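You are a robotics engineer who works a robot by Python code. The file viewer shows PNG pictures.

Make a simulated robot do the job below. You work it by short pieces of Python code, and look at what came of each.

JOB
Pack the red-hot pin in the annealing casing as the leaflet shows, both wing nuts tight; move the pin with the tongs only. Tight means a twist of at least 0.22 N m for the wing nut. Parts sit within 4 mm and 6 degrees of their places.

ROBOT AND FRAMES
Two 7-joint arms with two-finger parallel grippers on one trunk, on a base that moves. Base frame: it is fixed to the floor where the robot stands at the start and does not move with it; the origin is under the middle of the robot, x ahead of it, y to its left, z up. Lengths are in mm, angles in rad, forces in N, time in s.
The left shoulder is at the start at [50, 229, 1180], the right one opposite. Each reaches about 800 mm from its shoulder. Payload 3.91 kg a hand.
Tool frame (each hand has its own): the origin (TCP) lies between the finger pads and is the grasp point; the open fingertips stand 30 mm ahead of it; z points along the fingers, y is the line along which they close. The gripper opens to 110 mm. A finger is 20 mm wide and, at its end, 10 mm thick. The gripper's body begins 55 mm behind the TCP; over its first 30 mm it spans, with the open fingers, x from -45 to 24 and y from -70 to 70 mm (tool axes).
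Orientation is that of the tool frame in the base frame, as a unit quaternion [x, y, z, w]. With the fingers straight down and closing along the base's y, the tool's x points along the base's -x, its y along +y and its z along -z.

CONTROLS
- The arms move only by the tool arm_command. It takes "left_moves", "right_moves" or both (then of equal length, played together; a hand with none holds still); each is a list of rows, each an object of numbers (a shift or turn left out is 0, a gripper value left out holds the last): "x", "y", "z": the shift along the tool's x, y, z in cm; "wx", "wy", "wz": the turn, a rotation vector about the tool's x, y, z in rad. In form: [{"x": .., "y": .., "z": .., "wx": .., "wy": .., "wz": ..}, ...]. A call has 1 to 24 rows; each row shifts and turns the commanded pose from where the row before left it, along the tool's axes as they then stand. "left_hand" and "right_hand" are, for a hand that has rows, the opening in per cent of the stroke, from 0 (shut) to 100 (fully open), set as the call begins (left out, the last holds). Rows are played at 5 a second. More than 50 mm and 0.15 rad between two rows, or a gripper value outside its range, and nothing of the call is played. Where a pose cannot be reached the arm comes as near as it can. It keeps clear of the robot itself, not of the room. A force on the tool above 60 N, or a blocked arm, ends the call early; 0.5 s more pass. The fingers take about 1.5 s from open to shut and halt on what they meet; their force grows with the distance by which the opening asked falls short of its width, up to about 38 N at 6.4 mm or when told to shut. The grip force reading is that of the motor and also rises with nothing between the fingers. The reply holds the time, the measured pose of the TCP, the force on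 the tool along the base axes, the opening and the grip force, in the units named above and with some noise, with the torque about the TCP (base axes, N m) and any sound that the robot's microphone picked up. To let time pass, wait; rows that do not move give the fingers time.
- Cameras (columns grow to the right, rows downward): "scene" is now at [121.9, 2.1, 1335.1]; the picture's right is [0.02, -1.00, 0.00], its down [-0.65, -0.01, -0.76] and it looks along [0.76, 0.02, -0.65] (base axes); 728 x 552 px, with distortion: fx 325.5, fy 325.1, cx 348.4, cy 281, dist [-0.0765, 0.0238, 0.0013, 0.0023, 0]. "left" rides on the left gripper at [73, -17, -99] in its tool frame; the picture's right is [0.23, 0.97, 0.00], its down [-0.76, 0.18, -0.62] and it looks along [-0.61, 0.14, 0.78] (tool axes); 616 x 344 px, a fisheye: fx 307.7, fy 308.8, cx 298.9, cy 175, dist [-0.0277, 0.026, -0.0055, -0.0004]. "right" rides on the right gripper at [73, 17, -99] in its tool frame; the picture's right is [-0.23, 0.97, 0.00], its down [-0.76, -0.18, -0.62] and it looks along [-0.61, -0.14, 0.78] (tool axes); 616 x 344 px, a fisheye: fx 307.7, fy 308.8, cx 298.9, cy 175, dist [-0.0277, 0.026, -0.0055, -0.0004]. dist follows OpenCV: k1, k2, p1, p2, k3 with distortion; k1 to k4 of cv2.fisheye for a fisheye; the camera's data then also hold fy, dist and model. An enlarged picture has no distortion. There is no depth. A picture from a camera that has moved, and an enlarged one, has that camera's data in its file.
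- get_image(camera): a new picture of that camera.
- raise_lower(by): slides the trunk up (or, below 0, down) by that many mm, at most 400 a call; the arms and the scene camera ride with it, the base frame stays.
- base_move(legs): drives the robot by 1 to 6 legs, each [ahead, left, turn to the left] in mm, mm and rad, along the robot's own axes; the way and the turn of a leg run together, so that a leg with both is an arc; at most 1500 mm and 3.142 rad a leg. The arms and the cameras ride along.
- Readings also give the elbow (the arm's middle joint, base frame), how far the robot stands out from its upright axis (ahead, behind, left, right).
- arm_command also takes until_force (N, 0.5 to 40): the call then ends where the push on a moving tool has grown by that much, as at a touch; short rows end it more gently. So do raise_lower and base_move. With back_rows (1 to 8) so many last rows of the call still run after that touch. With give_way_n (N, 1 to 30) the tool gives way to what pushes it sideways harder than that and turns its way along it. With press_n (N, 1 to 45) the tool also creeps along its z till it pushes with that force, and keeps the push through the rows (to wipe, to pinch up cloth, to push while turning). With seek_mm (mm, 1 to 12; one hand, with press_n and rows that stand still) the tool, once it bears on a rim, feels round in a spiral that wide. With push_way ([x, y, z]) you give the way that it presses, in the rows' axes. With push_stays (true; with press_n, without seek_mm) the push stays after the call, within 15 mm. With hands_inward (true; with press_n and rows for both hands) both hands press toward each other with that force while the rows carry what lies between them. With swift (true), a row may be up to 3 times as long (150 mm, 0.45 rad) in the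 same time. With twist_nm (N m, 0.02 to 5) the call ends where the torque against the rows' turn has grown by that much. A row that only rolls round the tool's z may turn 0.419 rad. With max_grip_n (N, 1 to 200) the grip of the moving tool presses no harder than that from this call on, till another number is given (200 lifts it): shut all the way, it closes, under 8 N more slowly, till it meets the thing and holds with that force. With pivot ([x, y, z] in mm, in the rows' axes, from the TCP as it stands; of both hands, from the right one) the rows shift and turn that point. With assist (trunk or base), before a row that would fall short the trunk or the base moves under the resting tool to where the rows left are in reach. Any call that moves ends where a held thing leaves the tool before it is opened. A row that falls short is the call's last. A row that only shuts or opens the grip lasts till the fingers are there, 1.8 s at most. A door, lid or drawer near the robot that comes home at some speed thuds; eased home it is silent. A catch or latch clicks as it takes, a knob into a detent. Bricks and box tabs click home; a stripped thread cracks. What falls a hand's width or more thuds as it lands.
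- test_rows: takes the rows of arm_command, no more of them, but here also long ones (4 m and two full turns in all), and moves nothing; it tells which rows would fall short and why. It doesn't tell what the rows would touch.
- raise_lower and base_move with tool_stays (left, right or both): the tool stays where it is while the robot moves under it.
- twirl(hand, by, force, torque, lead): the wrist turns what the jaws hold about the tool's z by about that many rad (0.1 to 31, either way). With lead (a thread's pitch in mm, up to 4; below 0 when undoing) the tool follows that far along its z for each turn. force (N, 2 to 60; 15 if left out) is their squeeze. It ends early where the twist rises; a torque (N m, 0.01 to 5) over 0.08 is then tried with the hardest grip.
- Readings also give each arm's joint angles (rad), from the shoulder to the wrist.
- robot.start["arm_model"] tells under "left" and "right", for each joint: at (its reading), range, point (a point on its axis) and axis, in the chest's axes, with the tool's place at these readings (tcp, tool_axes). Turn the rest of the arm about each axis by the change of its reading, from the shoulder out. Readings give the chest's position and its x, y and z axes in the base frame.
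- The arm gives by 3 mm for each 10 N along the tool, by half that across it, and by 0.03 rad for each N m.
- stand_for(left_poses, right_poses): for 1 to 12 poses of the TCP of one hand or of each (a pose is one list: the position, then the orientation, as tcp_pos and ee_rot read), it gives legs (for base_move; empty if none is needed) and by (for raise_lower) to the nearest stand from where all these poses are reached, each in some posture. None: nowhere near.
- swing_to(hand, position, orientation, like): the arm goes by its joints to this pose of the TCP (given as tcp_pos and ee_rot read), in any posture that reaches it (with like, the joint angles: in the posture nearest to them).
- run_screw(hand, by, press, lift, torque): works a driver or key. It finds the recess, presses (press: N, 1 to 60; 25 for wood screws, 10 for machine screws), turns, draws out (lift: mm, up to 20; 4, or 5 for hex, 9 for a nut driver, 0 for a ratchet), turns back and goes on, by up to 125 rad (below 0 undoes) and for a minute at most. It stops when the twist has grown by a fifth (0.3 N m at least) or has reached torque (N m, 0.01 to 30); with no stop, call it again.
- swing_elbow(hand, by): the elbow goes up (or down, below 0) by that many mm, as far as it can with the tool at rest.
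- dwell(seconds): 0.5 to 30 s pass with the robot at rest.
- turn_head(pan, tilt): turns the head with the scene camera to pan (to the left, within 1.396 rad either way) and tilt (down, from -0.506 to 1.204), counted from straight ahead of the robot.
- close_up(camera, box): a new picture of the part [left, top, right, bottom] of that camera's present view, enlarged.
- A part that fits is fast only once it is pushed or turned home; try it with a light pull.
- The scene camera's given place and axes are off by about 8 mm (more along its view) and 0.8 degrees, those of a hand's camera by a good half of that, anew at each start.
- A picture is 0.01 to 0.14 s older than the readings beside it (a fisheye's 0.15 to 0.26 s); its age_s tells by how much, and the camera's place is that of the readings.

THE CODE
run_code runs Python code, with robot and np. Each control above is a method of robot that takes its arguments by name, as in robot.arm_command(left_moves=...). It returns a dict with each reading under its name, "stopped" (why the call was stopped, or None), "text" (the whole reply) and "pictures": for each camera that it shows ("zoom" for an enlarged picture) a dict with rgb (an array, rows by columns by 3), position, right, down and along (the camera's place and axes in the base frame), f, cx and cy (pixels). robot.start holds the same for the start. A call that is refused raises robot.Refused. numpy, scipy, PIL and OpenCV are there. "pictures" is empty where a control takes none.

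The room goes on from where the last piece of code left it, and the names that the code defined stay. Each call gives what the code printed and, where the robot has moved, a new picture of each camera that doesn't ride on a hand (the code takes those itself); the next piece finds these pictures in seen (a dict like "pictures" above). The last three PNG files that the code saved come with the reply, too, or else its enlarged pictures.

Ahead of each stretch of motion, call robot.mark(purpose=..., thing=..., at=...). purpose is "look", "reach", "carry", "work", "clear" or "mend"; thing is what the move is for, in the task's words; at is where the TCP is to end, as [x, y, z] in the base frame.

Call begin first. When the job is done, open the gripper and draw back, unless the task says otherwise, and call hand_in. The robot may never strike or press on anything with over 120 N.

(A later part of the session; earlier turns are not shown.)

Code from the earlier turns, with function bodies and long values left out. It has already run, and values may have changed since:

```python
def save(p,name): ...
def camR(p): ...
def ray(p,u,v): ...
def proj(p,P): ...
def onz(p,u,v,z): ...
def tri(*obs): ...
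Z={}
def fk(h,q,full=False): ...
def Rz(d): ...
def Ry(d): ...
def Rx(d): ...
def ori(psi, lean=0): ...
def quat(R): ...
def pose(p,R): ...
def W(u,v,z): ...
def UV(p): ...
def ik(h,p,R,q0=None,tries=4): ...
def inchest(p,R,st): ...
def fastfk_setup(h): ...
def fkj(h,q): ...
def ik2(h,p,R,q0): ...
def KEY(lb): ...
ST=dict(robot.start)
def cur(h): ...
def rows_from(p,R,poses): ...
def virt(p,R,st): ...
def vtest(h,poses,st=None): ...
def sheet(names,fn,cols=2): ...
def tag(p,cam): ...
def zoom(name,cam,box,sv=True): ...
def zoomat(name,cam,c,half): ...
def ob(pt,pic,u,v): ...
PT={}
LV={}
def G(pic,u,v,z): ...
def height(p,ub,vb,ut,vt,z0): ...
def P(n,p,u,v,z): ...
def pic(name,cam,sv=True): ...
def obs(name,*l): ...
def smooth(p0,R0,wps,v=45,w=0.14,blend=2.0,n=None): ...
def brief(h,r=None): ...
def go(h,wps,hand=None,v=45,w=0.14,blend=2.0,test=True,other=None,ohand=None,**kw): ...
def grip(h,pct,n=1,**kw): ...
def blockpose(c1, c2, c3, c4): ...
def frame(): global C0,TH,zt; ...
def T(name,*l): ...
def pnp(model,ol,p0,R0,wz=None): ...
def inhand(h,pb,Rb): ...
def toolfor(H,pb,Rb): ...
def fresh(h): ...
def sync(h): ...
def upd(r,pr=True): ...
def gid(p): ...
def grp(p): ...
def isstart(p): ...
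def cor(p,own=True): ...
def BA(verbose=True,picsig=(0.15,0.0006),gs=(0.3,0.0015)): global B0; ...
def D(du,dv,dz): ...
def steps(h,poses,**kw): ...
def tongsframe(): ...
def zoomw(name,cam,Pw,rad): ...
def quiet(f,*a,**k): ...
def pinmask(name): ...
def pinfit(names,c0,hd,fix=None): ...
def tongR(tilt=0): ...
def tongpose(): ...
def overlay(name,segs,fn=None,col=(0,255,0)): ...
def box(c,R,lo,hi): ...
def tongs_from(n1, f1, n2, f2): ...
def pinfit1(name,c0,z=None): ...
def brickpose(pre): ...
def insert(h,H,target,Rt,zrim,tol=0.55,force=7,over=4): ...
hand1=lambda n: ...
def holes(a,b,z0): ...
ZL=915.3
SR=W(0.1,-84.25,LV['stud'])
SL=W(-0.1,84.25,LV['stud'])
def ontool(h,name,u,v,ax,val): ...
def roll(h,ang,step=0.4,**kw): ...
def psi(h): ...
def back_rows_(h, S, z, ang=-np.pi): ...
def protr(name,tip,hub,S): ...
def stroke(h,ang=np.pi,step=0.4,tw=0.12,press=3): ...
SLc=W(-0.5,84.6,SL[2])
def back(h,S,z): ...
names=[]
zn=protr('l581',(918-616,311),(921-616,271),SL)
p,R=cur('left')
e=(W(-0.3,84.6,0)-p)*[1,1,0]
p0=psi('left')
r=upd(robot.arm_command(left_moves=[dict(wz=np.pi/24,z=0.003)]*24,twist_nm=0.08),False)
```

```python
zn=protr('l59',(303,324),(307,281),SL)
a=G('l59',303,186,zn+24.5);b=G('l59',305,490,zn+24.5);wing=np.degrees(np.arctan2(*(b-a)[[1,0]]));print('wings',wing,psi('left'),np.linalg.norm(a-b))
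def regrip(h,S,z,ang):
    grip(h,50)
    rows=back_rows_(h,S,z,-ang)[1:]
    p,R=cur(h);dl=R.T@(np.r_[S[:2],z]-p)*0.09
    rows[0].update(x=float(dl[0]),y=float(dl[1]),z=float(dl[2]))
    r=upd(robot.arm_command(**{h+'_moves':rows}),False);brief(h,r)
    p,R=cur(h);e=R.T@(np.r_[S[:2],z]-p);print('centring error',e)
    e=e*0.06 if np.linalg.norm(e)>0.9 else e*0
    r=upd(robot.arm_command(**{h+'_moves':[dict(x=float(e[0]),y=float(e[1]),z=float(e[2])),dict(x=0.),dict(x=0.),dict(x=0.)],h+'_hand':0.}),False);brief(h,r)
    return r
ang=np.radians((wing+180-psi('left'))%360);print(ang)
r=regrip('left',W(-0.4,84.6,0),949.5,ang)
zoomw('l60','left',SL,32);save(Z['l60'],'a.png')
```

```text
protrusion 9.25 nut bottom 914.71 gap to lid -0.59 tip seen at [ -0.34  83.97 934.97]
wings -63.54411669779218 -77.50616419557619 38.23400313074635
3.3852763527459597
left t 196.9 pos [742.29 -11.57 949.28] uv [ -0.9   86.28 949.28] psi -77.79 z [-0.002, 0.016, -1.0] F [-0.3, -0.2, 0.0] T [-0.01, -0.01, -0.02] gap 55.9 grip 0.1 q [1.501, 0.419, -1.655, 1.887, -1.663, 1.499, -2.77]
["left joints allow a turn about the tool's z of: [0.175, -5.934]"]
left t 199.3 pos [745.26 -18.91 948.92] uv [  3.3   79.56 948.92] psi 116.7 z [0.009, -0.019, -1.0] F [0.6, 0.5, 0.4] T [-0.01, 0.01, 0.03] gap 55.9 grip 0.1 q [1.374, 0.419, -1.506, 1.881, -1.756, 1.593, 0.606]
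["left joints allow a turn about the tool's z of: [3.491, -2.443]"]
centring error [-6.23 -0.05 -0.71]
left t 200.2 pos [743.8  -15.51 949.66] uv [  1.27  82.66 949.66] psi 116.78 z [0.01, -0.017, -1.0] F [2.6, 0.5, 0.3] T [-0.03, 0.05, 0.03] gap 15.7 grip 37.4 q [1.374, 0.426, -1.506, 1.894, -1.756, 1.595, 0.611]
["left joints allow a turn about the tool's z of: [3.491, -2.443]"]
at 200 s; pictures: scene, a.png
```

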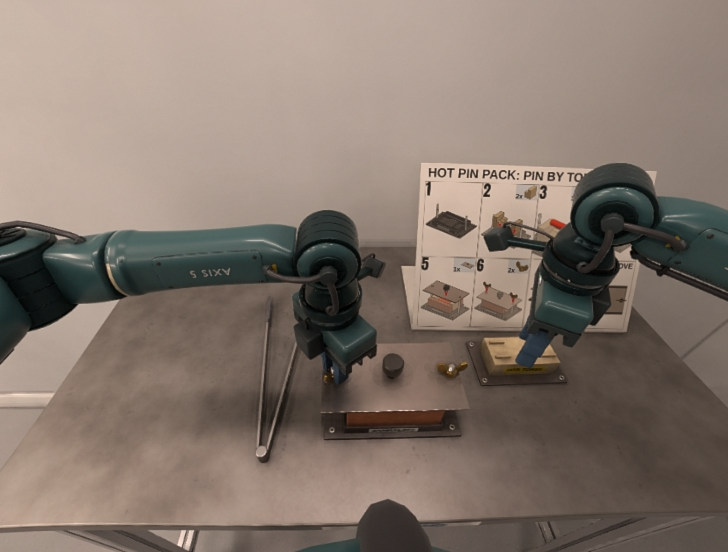

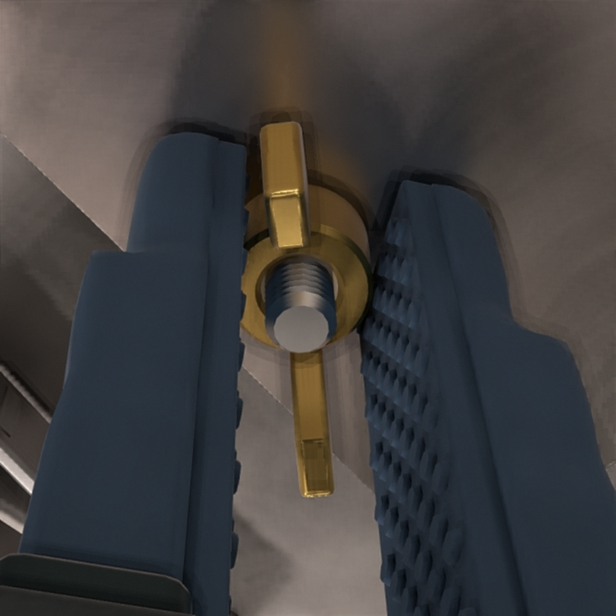

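```python
def fkw(h,q):
    T_,R_,pts=fk(h,np.array(q),True);ch=np.array(ST['chest position']);Rc=np.array(ST['chest axes']).T
    return ch+Rc@T_,Rc@R_
for q,m in [([1.501,0.419,-1.655,1.887,-1.663,1.499,-2.77],'A meas (-0.9,86.3) z(-.002,.016)'),([1.374,0.419,-1.506,1.881,-1.756,1.593,0.606],'B meas (3.3,79.6) z(.009,-.019)'),([1.599,0.414,-1.745,1.892,-1.599,1.407,-2.752],'A0 meas (-0.84,85) z(.002,-.003)'),([1.555,0.417,-1.702,1.894,-1.63,1.443,0.391],'B0 meas (-0.94,84.2) z(.003,-.001)')]:
    T_,R_=fkw('left',q);print(m,UV(T_),np.round(R_[:,2],3).tolist())
print(r['text'])
```

```text
A meas (-0.9,86.3) z(-.002,.016) [ -1.61  86.56 946.89] [-0.002, 0.016, -1.0]
B meas (3.3,79.6) z(.009,-.019) [  2.86  80.27 949.47] [0.007, -0.018, -1.0]
A0 meas (-0.84,85) z(.002,-.003) [ -0.35  84.83 952.45] [0.001, -0.001, -1.0]
B0 meas (-0.94,84.2) z(.003,-.001) [ -1.73  83.86 950.8 ] [0.001, -0.002, -1.0]
time_s: 200.2
left_tcp_pos: [742.6, -16.0, 949.6]
left_ee_rot: [0.852, -0.524, 0.007, 0.005]
left_wrist_force: [2.6, 0.5, 0.3]
left_mean force: [0.82, 0.4, -0.12]
left_wrist_torque: [-0.03, 0.05, 0.03]
left_finger_gap: 15.7
left_gripper_force: 37.4
left_joint angles: [1.374, 0.426, -1.506, 1.894, -1.756, 1.595, 0.611]
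left_elbow: [765.3, 290.4, 1129.6]
right_tcp_pos: [692.5, -268.3, 1001.6]
right_ee_rot: [0.903, 0.43, 0.0, 0.002]
right_wrist_force: [-0.7, -0.1, 0.6]
right_mean force: [-0.02, -0.11, -0.19]
right_wrist_torque: [-0.02, 0.01, 0.01]
right_finger_gap: 34.8
right_gripper_force: 0.0
right_joint angles: [1.321, 0.932, -1.25, 2.035, -1.655, 1.744, -0.07]
right_elbow: [477.7, -468.2, 1143.2]
left joints allow a turn about the tool's z of: [3.491, -2.443]
trunk travel left (down, up): [-409.0, 94.0]
robot x, y, heading: [352.8, 41.5, -0.255]
stands out: [477.0, 295.0, 394.0, 533.0]
chest position: [355.1, 43.2, 1186.9]
chest axes: [[0.9681, -0.2506, -0.0003], [0.2506, 0.9681, -0.0002], [0.0003, 0.0001, 1.0]]
head pan, tilt: [0.049, 0.723]
at 200 s; pictures: none, as the robot has not moved
```

```python
p0=psi('left')
r=upd(robot.arm_command(left_moves=[dict(wz=0.137,z=0.003)]*24,twist_nm=0.08),False);brief('left',r);print('turned',(p0-psi('left'))%360)
zoomw('l61','left',SL,32);zoomw('s61','scene',W(0,0,905),120);sheet(['l61','s61'],'a.png')
```

```text
left t 206.6 pos [740.95  -9.7  949.38] uv [ -2.55  87.89 949.38] psi -71.82 z [-0.002, 0.006, -1.0] F [-3.5, 10.7, 0.4] T [0.2, 0.12, 0.04] gap 15.6 grip 37.3 q [1.501, 0.424, -1.649, 1.892, -1.663, 1.497, -2.665]
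["left joints allow a turn about the tool's z of: [0.349, -5.76]"]
turned 188.60587327375623
a.png cell 728 616
at 207 s; pictures: scene, a.png
```

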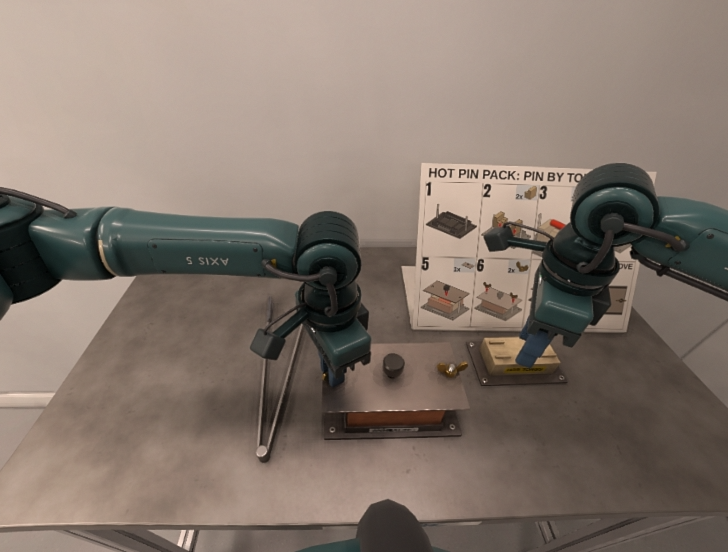

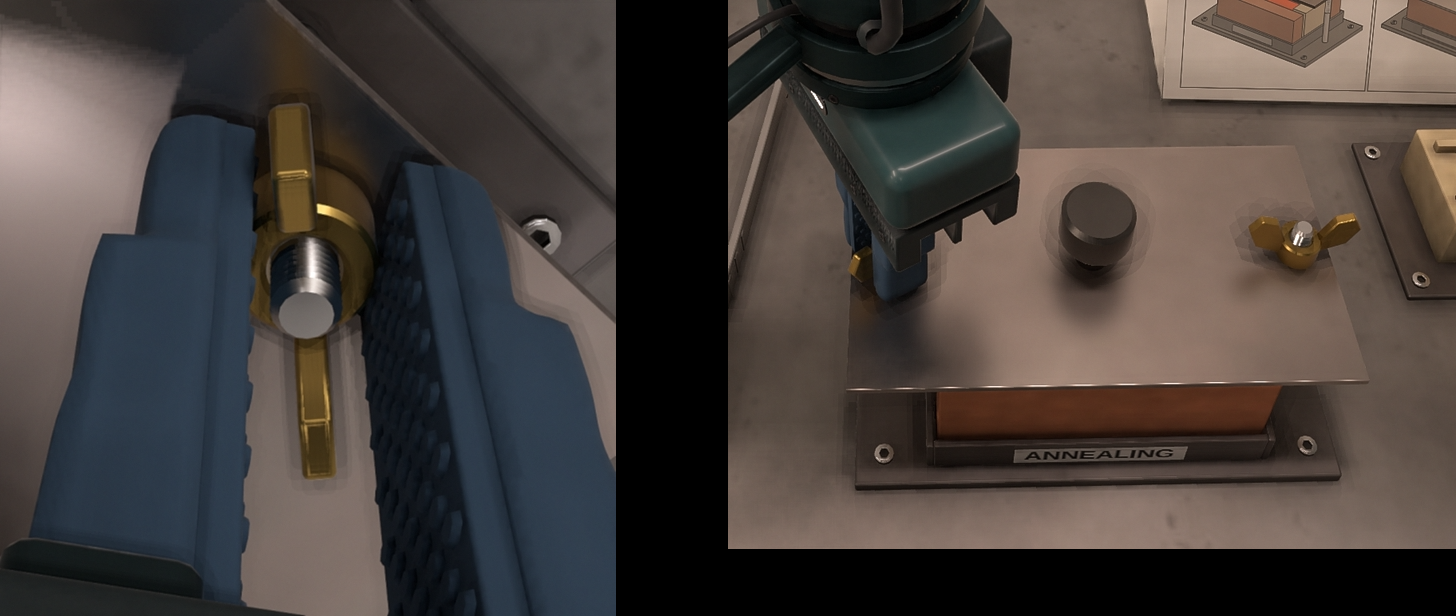

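```python
zn=protr('l61',(306,315),(310,268),SL)
zoomw('s62a','scene',W(-55,92,900),30);zoomw('s62b','scene',W(-55,-92,900),30);zoomw('s62c','scene',SR+[0,0,-12],25);zoomw('l62','left',SL-[0,0,15],18);sheet(['s62a','s62b','s62c','l62'],'a.png')
pic('R62','right');pic('L62','left')
```

```text
protrusion 10.04 nut bottom 913.93 gap to lid -1.37 tip seen at [ -0.93  84.53 934.97]
a.png cell 728 616
at 207 s; pictures: a.png, R62.png, L62.png
```

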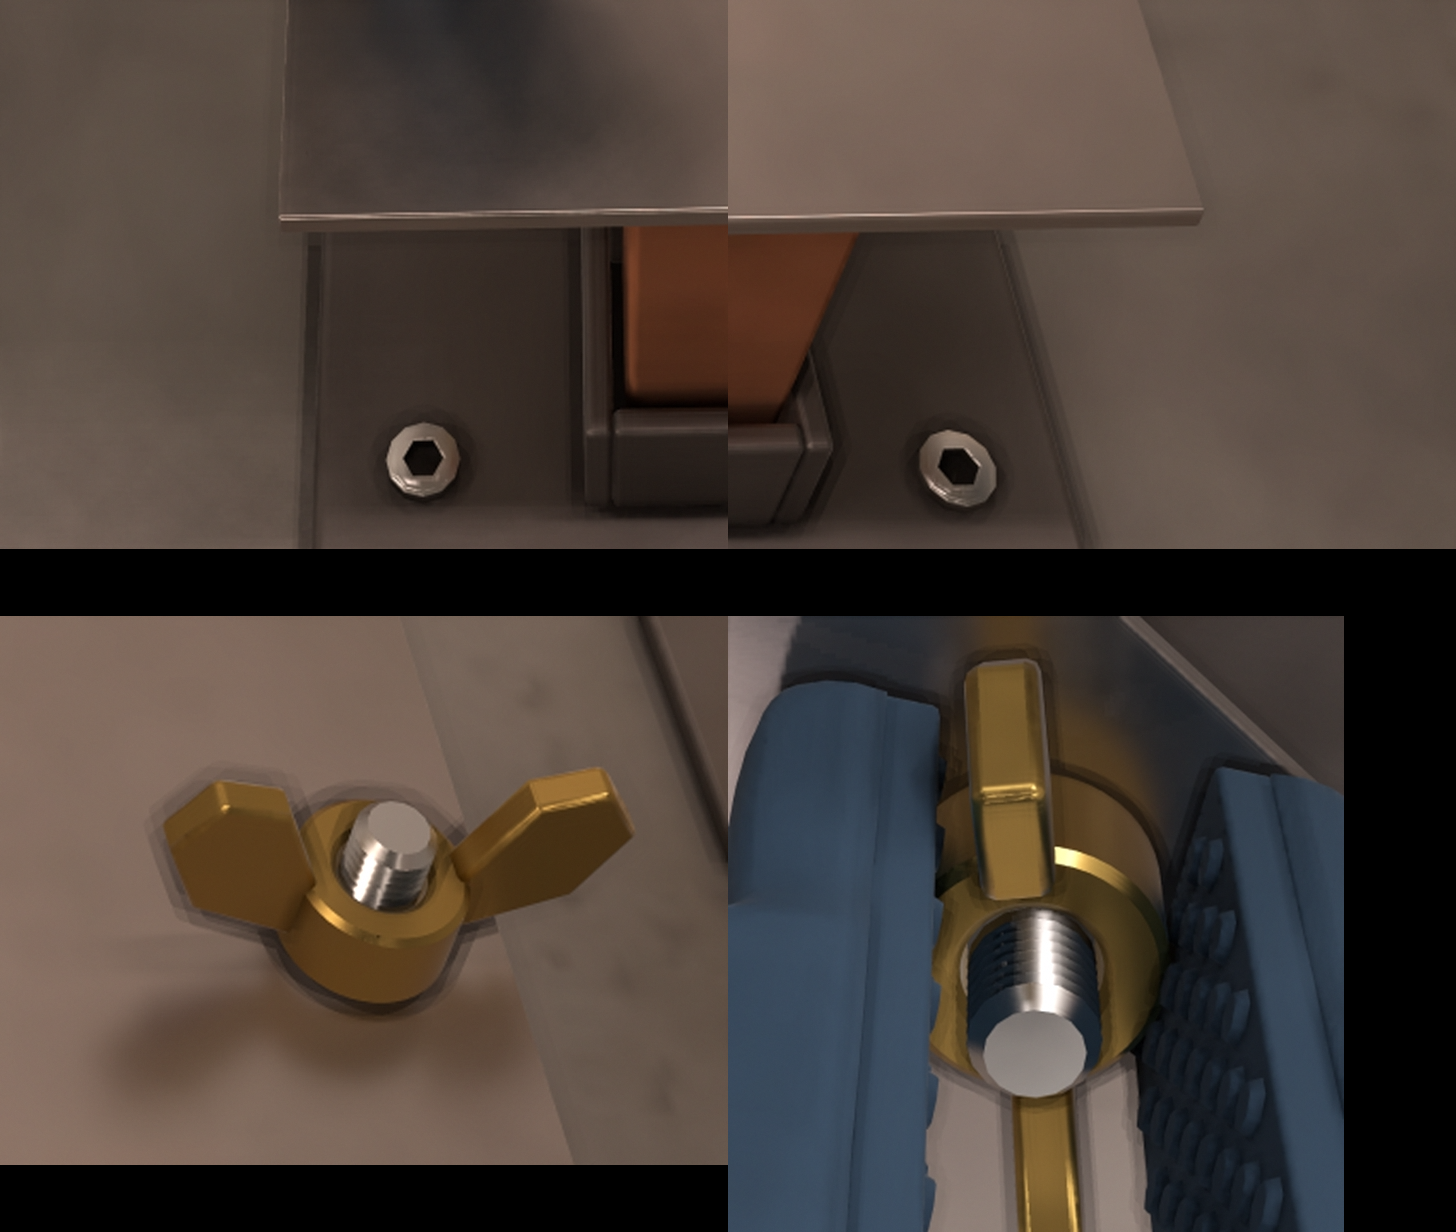

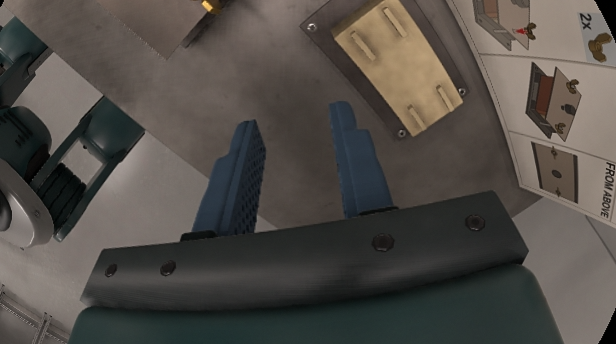

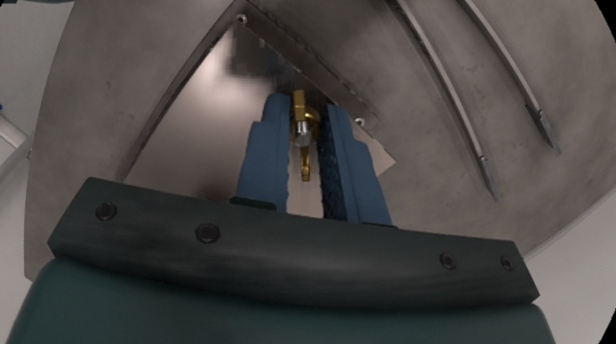

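```python
def rel(name,c,s,key):
    d=UV(G(name,*s,LV['scr']))-UV(PT[key]);print(name,UV(G(name,*c,ZL))-d*0.88,'screw err',d)
rel('s44b',(848-728,1002-616),(884-728,1067-616),'scrNL');rel('s44b',(1367-728,993-616),(1307-728,1058-616),'scrNR')
rel('s62a',(281,216),(423,458),'scrNL');rel('s62b',(1202-728,208),(959-728,466),'scrNR')
print('lid thickness',height('s62a',283,231,281,214,912.))
t=G('s62c',393,826-616,SR[2]);print('tip',UV(t))
def zat(name,u,v,xy,off):
    o,d=ray(cor(name),u,v);h=d[:2]/np.linalg.norm(d[:2]);s=((xy-o[:2])@h-off)/np.linalg.norm(d[:2]);return (o+s*d)[2]
print('hub top centre',zat('s62c',386,872-616,t[:2],0),'top front edge(r7.3)',zat('s62c',372,936-616,t[:2],7.3),'side top(r8)',zat('s62c',370,947-616,t[:2],8),'bottom front',zat('s62c',350,998-616,t[:2],8))
overlay('s62c',[np.c_[t[0]+8*np.cos(np.linspace(0,6.3,40)),t[1]+8*np.sin(np.linspace(0,6.3,40)),np.full(40,z)] for z in(915.3,926.3)],'a.png');
```

```text
s44b [-54.77 100.48 915.13] screw err [-0.18  0.02  0.19]
s44b [-55.2  -98.02 915.28] screw err [ 0.19 -0.14  0.02]
s62a [-55.01 101.13 915.13] screw err [ 0.16 -0.06  0.19]
s62b [-54.91 -98.7  915.28] screw err [ 0.05 -0.12  0.02]
lid thickness (np.float64(3.6), np.float64(0.0))
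tip [  0.35 -83.69 934.97]
hub top centre 927.7418966575971 top front edge(r7.3) 927.090014096131 side top(r8) 926.2709993792882 bottom front 917.1917406713537
at 207 s; pictures: a.png
```

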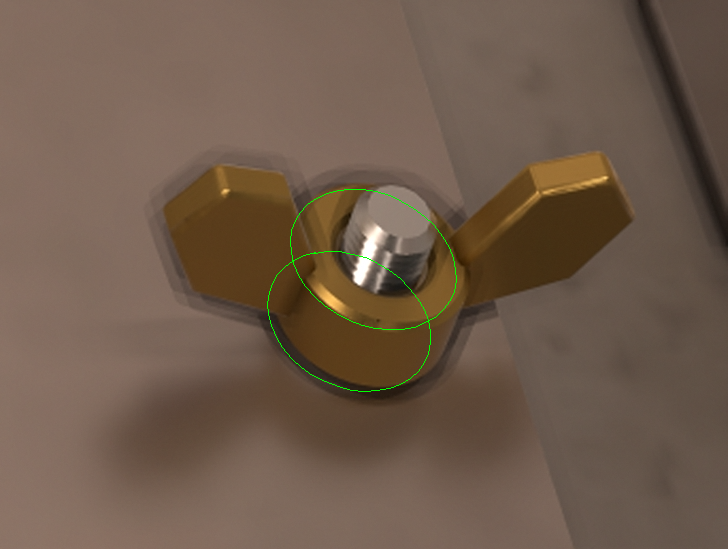

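```python
a=G('l61',292,177,zn+24.5);b=G('l61',319,478,zn+24.5);wing=np.degrees(np.arctan2(*(b-a)[[1,0]]));print('wings',wing,psi('left'))
ang=np.radians((wing+180-psi('left'))%360)
grip('left',52)
roll('left',-ang/2);roll('left',-ang/2)
zoomw('l63','left',SL,32);save(Z['l63'],'a.png')
```

```text
wings -53.94365956186235 -71.82484297432069
left t 208.2 pos [739.92 -10.91 948.22] uv [ -3.35  86.51 948.22] psi -72.09 z [-0.002, 0.009, -1.0] F [-0.9, 0.0, 1.1] T [0.0, -0.01, 0.01] gap 57.0 grip 0.1 q [1.503, 0.426, -1.649, 1.895, -1.663, 1.497, -2.67]
["left joints allow a turn about the tool's z of: [0.349, -5.76]"]
left t 209.5 pos [742.77 -15.37 950.76] uv [  0.23  82.62 950.76] psi 27.29 z [0.002, -0.014, -1.0] F [0.3, 0.6, 0.4] T [0.01, -0.02, 0.0] gap 57.0 grip 0.1 q [1.436, 0.429, -1.571, 1.895, -1.71, 1.543, -0.944]
["left joints allow a turn about the tool's z of: [1.92, -4.014]"]
left t 210.9 pos [743.35 -14.93 949.89] uv [  0.72  83.15 949.89] psi 126.25 z [0.006, -0.014, -1.0] F [0.1, 0.6, -0.4] T [-0.02, -0.01, 0.0] gap 57.0 grip 0.1 q [1.365, 0.422, -1.494, 1.894, -1.759, 1.609, 0.775]
["left joints allow a turn about the tool's z of: [3.665, -2.269]"]
at 211 s; pictures: scene, a.png
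```

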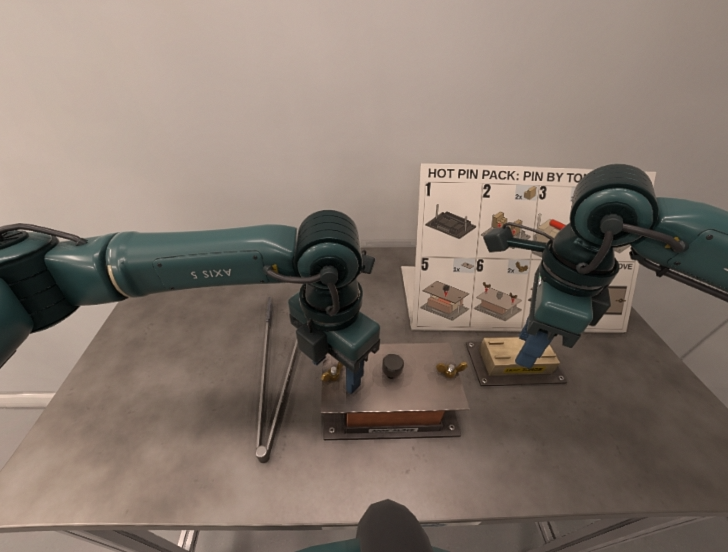

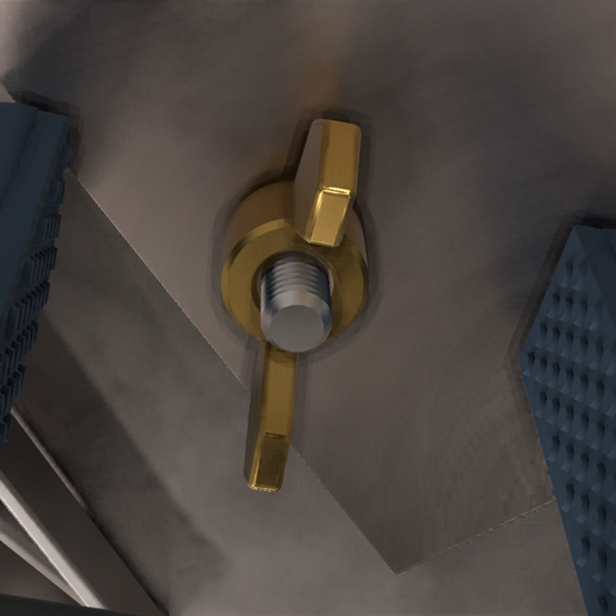

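```python
zn=protr('l63',(296,329),(297,282),SL);print(ontool('left','l63',296,329,2,cur('left')[0][2]-SL[2]))
grip('left',0)
p0=psi('left')
r=upd(robot.arm_command(left_moves=[dict(wz=0.137,z=0.002)]*24,twist_nm=0.08),False);brief('left',r);print('turned',(p0-psi('left'))%360)
zoomw('l64','left',SL,32);zoomw('s64a','scene',W(-55,92,900),30);zoomw('s64b','scene',W(-55,-92,900),30);zoomw('s64c','scene',SR+[0,0,-12],25);sheet(['s64a','s64b','s64c','l64'],'a.png')
```

```text
protrusion 10.41 nut bottom 913.55 gap to lid -1.75 tip seen at [ -0.15  85.97 934.97]
[-2.83 -1.47 14.92]
left t 211.9 pos [742.42 -14.13 950.65] uv [ -0.33  83.78 950.65] psi 126.22 z [0.007, -0.01, -1.0] F [3.0, 1.8, 0.3] T [0.04, -0.05, 0.05] gap 15.8 grip 37.4 q [1.365, 0.424, -1.496, 1.894, -1.761, 1.609, 0.775]
["left joints allow a turn about the tool's z of: [3.665, -2.269]"]
left t 215.8 pos [740.55 -14.42 950.34] uv [ -2.12  83.17 950.34] psi 16.07 z [0.002, -0.014, -1.0] F [-0.8, 0.2, -0.1] T [-0.02, -0.01, -0.08] gap 15.8 grip 38.2 q [1.438, 0.431, -1.58, 1.904, -1.709, 1.538, -1.131]
STOPPED stopped in row 15 (left hand): the torque grew by the amount asked; the commanded pose is now the measured one
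["left joints allow a turn about the tool's z of: [1.745, -4.189]", 'stopped in row 15 (left hand): the torque grew by the amount asked; the commanded pose is now the measured one']
turned 110.15381306607519
a.png cell 728 616
at 216 s; pictures: scene, a.png
```

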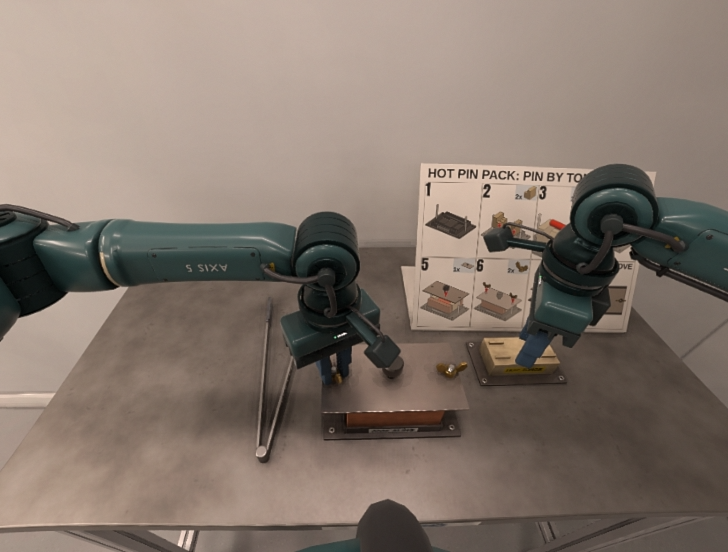

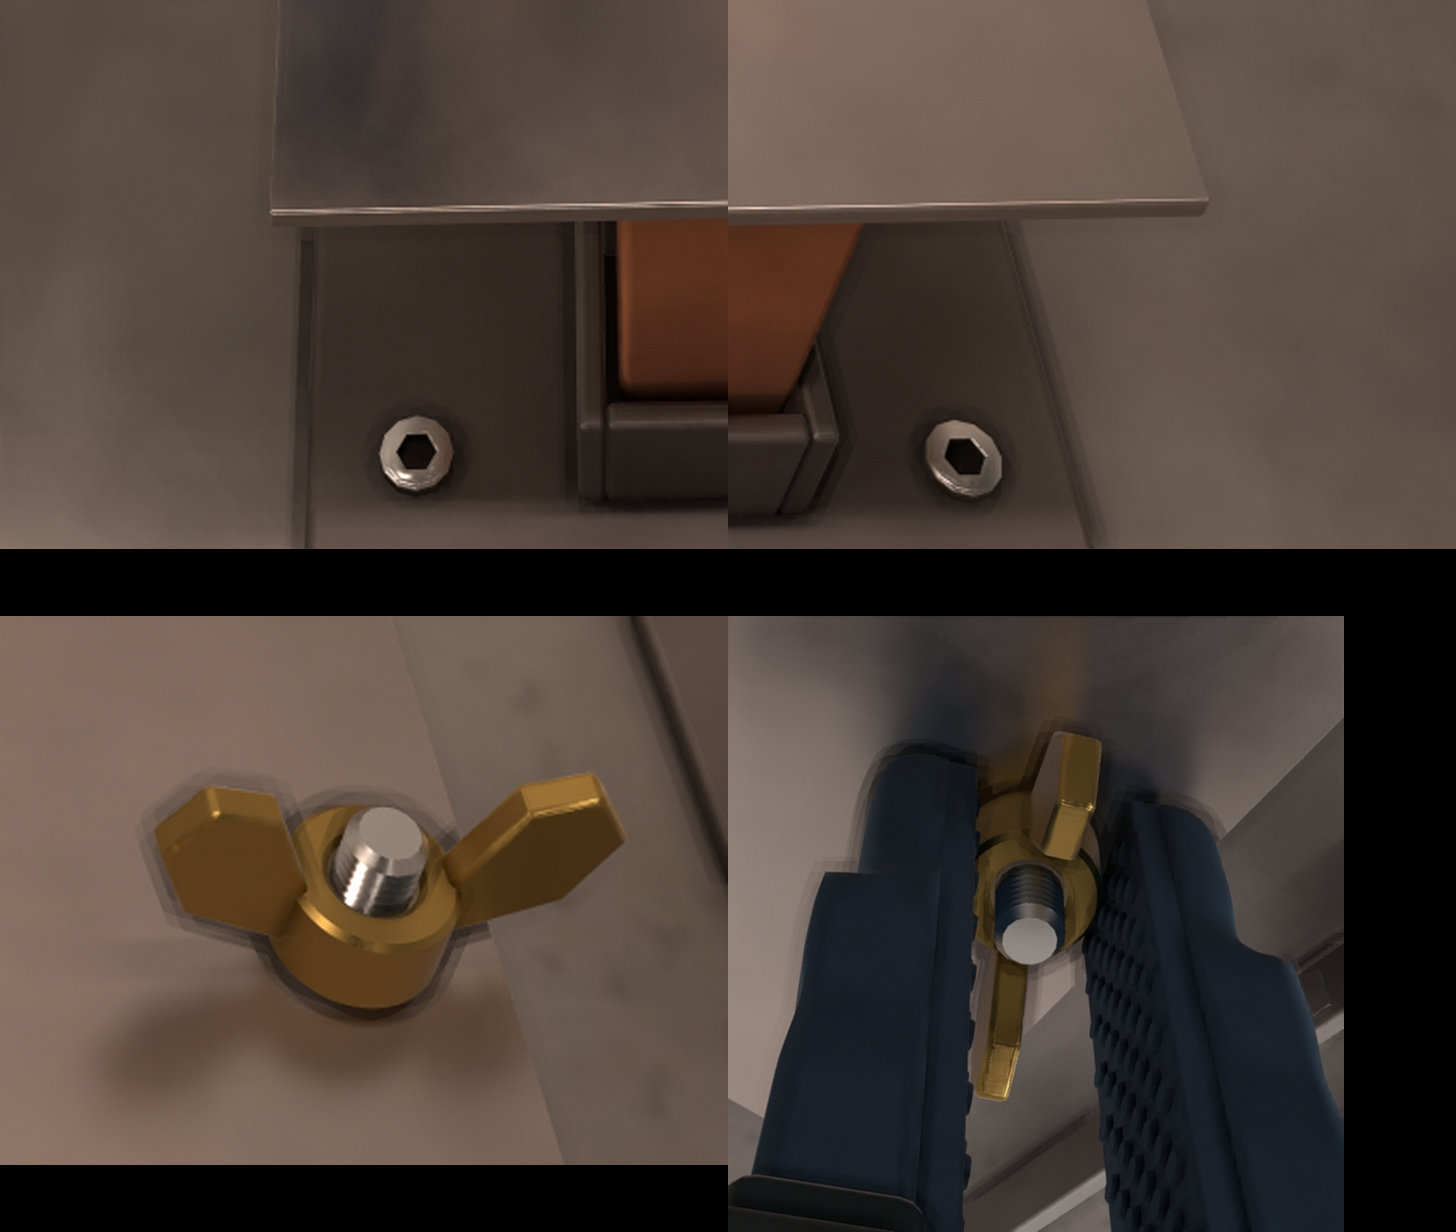

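```python
p0=psi('left')
r=upd(robot.arm_command(left_moves=[dict(wz=0.04)]*24,twist_nm=0.38),False);brief('left',r);print('turned',(p0-psi('left'))%360);print(r['text'])
zoomw('l65','left',SL,32);zoomw('s65a','scene',W(-55,92,900),30);zoomw('s65b','scene',W(-55,-92,900),30);sheet(['s65a','s65b','l65'],'a.png')
```

```text
left t 220.9 pos [739.47 -12.69 951.38] uv [ -3.49  84.68 951.38] psi -38.14 z [-0.002, -0.005, -1.0] F [1.4, 4.1, 1.4] T [0.24, -0.05, 0.14] gap 15.8 grip 38.2 q [1.466, 0.431, -1.609, 1.901, -1.686, 1.517, -2.079]
["left joints allow a turn about the tool's z of: [0.873, -5.236]"]
turned 54.21188290481726
time_s: 220.9
left_tcp_pos: [740.6, -12.5, 949.5]
left_ee_rot: [0.325, 0.946, -0.003, 0.0]
left_wrist_force: [1.4, 4.1, 1.4]
left_wrist_torque: [0.24, -0.05, 0.14]
left_finger_gap: 15.8
left_gripper_force: 38.2
left_joint angles: [1.466, 0.431, -1.609, 1.901, -1.686, 1.517, -2.079]
left_elbow: [767.4, 289.4, 1155.1]
right_tcp_pos: [692.4, -267.6, 1003.3]
right_ee_rot: [0.903, 0.43, 0.0, 0.002]
right_wrist_force: [-0.3, 0.4, -0.9]
right_wrist_torque: [0.03, 0.0, 0.01]
right_finger_gap: 34.8
right_gripper_force: 0.1
right_joint angles: [1.319, 0.932, -1.251, 2.035, -1.656, 1.74, -0.07]
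right_elbow: [474.7, -470.3, 1143.7]
left joints allow a turn about the tool's z of: [0.873, -5.236]
trunk travel left (down, up): [-407.0, 96.0]
robot x, y, heading: [352.7, 41.5, -0.255]
stands out: [475.0, 295.0, 395.0, 533.0]
chest position: [354.9, 43.8, 1187.7]
chest axes: [[0.9681, -0.2506, 0.0001], [0.2506, 0.9681, -0.0005], [0.0, 0.0005, 1.0]]
head pan, tilt: [0.049, 0.723]
a.png cell 728 616
at 221 s; pictures: scene, a.png
```

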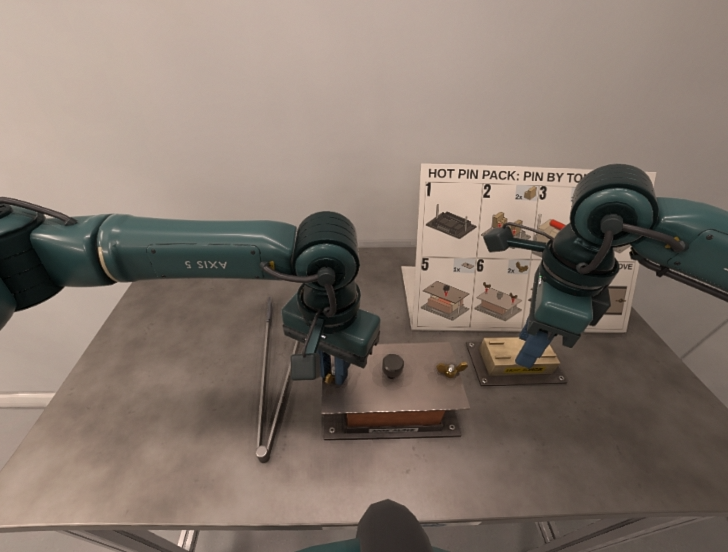

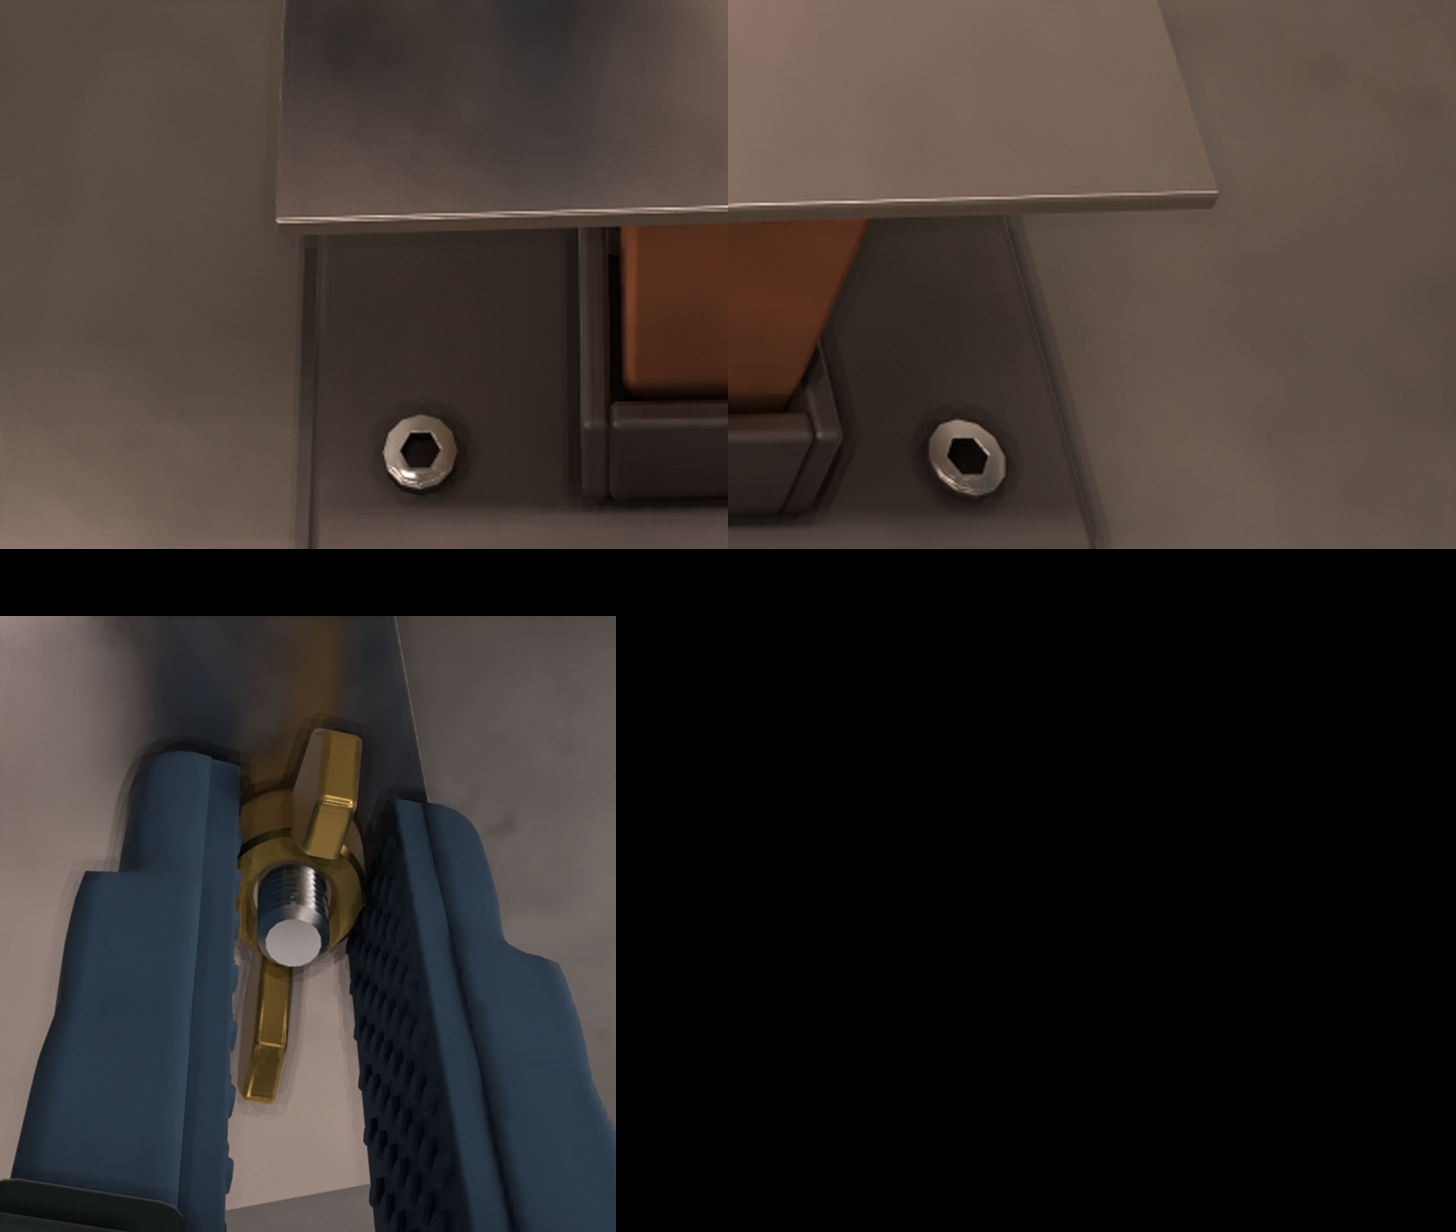

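```python
robot.mark(purpose='mend',thing='lid, tipped by the second wing nut',at=list(map(float,cur('left')[0])))
r=roll('left',-0.9,step=0.15)
zoomw('s66a','scene',W(-55,92,900),30);zoomw('s66b','scene',W(-55,-92,900),30);zoomw('l66','left',SL,32);zoomw('s66c','scene',SR+[0,0,-12],25);sheet(['s66a','s66b','l66','s66c'],'a.png')
```

```text
left t 222.4 pos [738.85 -12.52 949.7 ] uv [ -4.13  84.74 949.7 ] psi 13.04 z [-0.004, -0.013, -1.0] F [0.0, 0.4, -0.3] T [0.16, -0.01, -0.09] gap 15.8 grip 38.2 q [1.431, 0.431, -1.571, 1.902, -1.71, 1.545, -1.189]
["left joints allow a turn about the tool's z of: [1.745, -4.363]"]
a.png cell 728 616
at 222 s; pictures: scene, a.png
```

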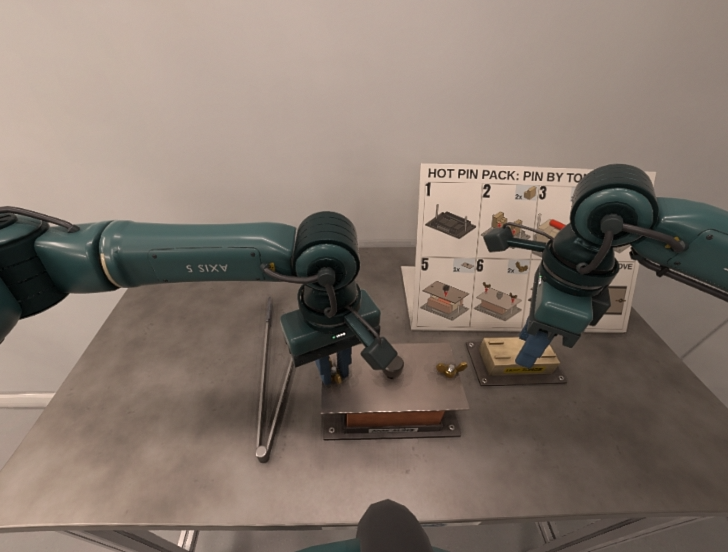

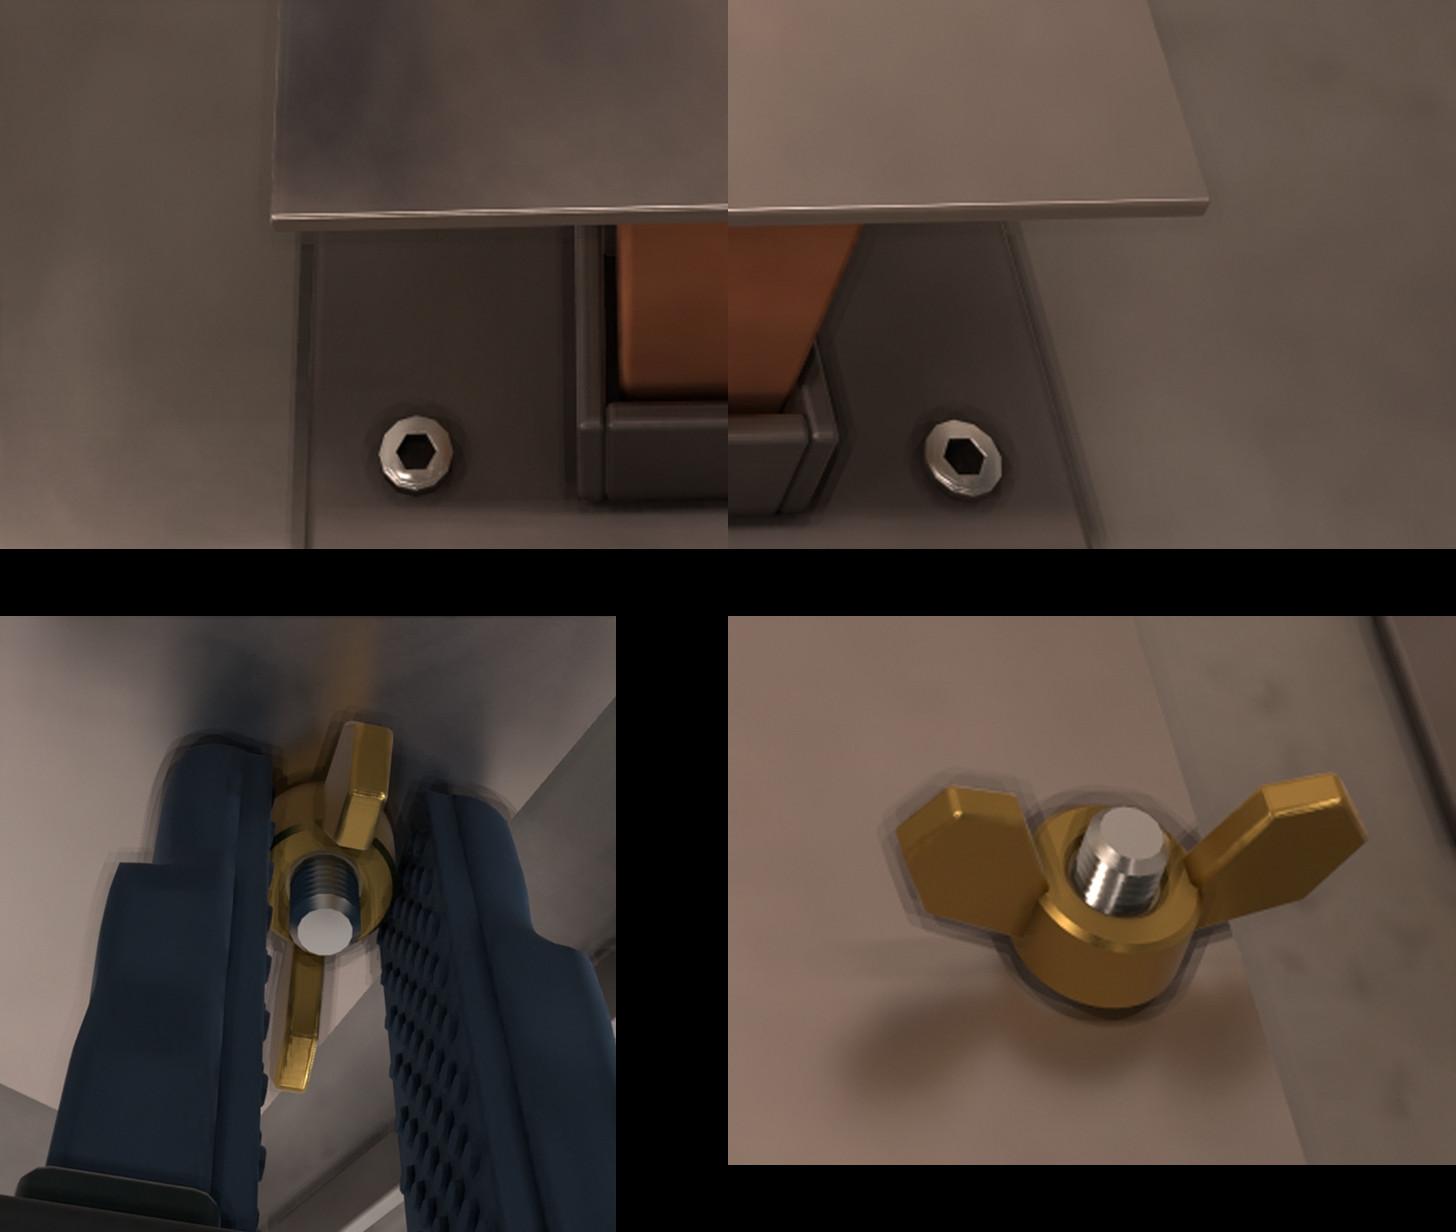

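```python
a=G('l66',362,797-616,914.3+24.5);b=G('l66',291,1090-616,914.3+24.5);WL=np.degrees(np.arctan2(*(b-a)[[1,0]]));print('left wings',WL)
a=G('s66c',231,186,916.8+24.5);b=G('s66c',607,176,916.8+24.5);WR=np.degrees(np.arctan2(*(b-a)[[1,0]]));print('right wings',WR,UV((a+b)/2))
robot.mark(purpose='clear',thing='second wing nut',at=list(map(float,W(-5,165,1000))))
grip('left',34)
pl,Rl=cur('left');pr,Rr=cur('right')
SRc=W(0.1,-84.3,0);RR=ori(WR)
robot.mark(purpose='reach',thing='first wing nut',at=list(map(float,SRc+[0,0,950])))
wl=[(pl+[0,0,45],Rl,25),(W(-5,170,1003),ori(psi('left')+70)),(W(-5,170,1003),ori(WL+180))]
wr=[(W(-3,-150,1003),ori(-115),6),(SRc+[0,0,1000],RR,14),(SRc+[0,0,950.5],RR,12)]
r=go('left',wl,other=wr)
zoomw('r67','right',SR,32);save(Z['r67'],'a.png')
```

```text
left wings 14.989367347947596
right wings -99.31974022058375 [ -0.24 -84.3  941.3 ]
left t 223.1 pos [740.1  -13.83 948.8 ] uv [ -2.67  83.67 948.8 ] psi 12.98 z [-0.003, -0.012, -1.0] F [-0.3, -0.1, -0.4] T [0.01, 0.0, 0.0] gap 37.8 grip 0.0 q [1.429, 0.431, -1.573, 1.902, -1.712, 1.543, -1.189]
["left joints allow a turn about the tool's z of: [1.745, -4.363]"]
rows 26
left t 229.1 pos [ 754.08   72.37 1004.49] uv [  -3.88  170.99 1004.49] psi -164.79 z [0.001, -0.001, -1.0] F [-0.3, -0.4, -0.5] T [-0.01, -0.02, -0.01] gap 37.8 grip 0.1 q [1.489, 0.71, -1.438, 2.079, -1.588, 1.667, 1.883]
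["left joints allow a turn about the tool's z of: [4.887, -1.047]", "right joints allow a turn about the tool's z of: [3.491, -2.618]"]
right t 229.1 pos [ 711.6  -179.99  950.29] uv [ -1.86 -84.91 950.29] psi -99.36 z [0.001, -0.004, -1.0] F [-0.3, -0.9, 0.3] T [0.0, -0.01, -0.01] gap 34.8 grip 0.1 q [1.271, 0.668, -1.361, 1.983, -1.782, 1.686, -0.382]
at 229 s; pictures: scene, a.png
```

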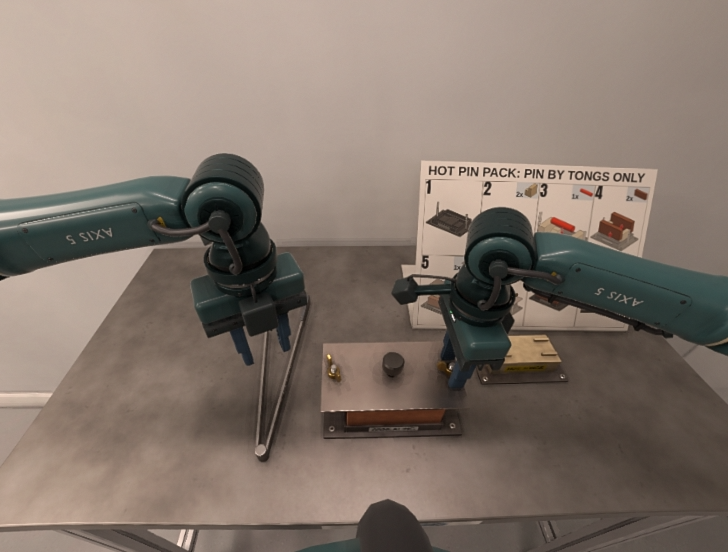

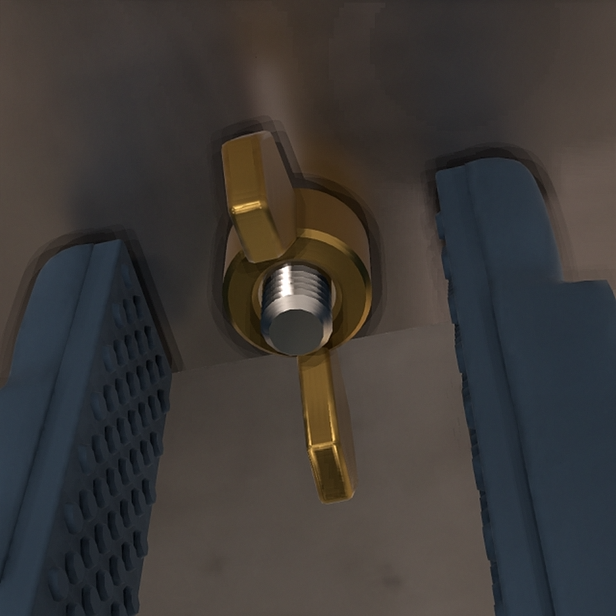

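```python
protr('r67',(296,333),(297,292),SR)
robot.mark(purpose='work',thing='first wing nut',at=list(map(float,SRc+[0,0,949])))
def close_on(h,S,z,gain=0.7):
    p,R=cur(h);e=R.T@(np.r_[S[:2],z]-p);print('centring error',e)
    e=e*gain/10 if np.linalg.norm(e)>0.9 else e*0
    r=upd(robot.arm_command(**{h+'_moves':[dict(x=float(e[0]),y=float(e[1]),z=float(e[2])),dict(x=0.),dict(x=0.),dict(x=0.)],h+'_hand':0.}),False)
    if ST[h+'_gripper_force']<30: r=upd(robot.dwell(seconds=0.5),False)
    brief(h,r);return r
def turn(h,ang,step,tw):
    p0=psi(h);r=roll(h,ang,step=step,twist_nm=tw);print('turned',round((p0-psi(h))%360,1));return r
def turnback(h,ang=np.pi):
    n=int(np.ceil(ang/0.41));r=upd(robot.arm_command(**{h+'_moves':[dict(x=0.)]+[dict(wz=-float(ang/n))]*n,h+'_hand':51.}),False);brief(h,r);return r
names=[]
for k in range(2):
    if k: turnback('right')
    close_on('right',SRc,949.3)
    r=turn('right',np.pi,0.35,0.09)
    zoomw(f'r68{k}','right',SR,32);names.append(f'r68{k}')
    if r['stopped']: break
sheet(names,'a.png')
```

```text
protrusion 8.65 nut bottom 915.31 gap to lid 0.01 tip seen at [ -1.82 -85.37 934.97]
centring error [0.6  1.97 0.99]
right t 230.0 pos [ 713.77 -180.17  949.38] uv [  0.3  -84.71 949.38] psi -99.34 z [-0.0, -0.004, -1.0] F [-1.8, -0.1, 0.3] T [0.0, 0.07, 0.01] gap 15.7 grip 38.4 q [1.269, 0.665, -1.363, 1.974, -1.784, 1.684, -0.387]
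["right joints allow a turn about the tool's z of: [3.491, -2.618]"]
right t 232.3 pos [ 713.52 -178.39  949.37] uv [ -0.25 -83.   949.37] psi 80.95 z [-0.001, 0.006, -1.0] F [-0.9, 3.6, -0.3] T [0.24, -0.03, 0.03] gap 15.7 grip 38.4 q [1.101, 0.625, -1.178, 1.97, -1.881, 1.801, 2.71]
["right joints allow a turn about the tool's z of: [0.349, -5.76]"]
turned 179.7
right t 235.6 pos [ 715.   -180.96  950.02] uv [  1.65 -85.28 950.02] psi -98.83 z [0.0, -0.0, -1.0] F [0.0, -0.1, 0.0] T [0.02, -0.02, 0.01] gap 55.9 grip 0.0 q [1.283, 0.672, -1.391, 1.974, -1.778, 1.656, -0.396]
["right joints allow a turn about the tool's z of: [3.491, -2.618]"]
centring error [ 1.01 -1.53  0.72]
right t 236.5 pos [ 714.06 -179.25  949.59] uv [  0.43 -83.76 949.59] psi -99.19 z [-0.001, 0.002, -1.0] F [0.8, 0.6, 0.8] T [0.02, 0.03, -0.04] gap 15.9 grip 37.7 q [1.283, 0.67, -1.389, 1.972, -1.778, 1.656, -0.389]
["right joints allow a turn about the tool's z of: [3.491, -2.618]"]
right t 238.7 pos [ 713.44 -179.16  948.82] uv [ -0.2  -83.78 948.82] psi 80.71 z [-0.0, 0.0, -1.0] F [3.3, 0.8, 0.4] T [-0.02, 0.04, 0.07] gap 15.9 grip 38.1 q [1.098, 0.625, -1.176, 1.976, -1.888, 1.805, 2.717]
["right joints allow a turn about the tool's z of: [0.349, -5.76]"]
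turned 180.1
a.png cell 616 616
at 239 s; pictures: scene, a.png
```

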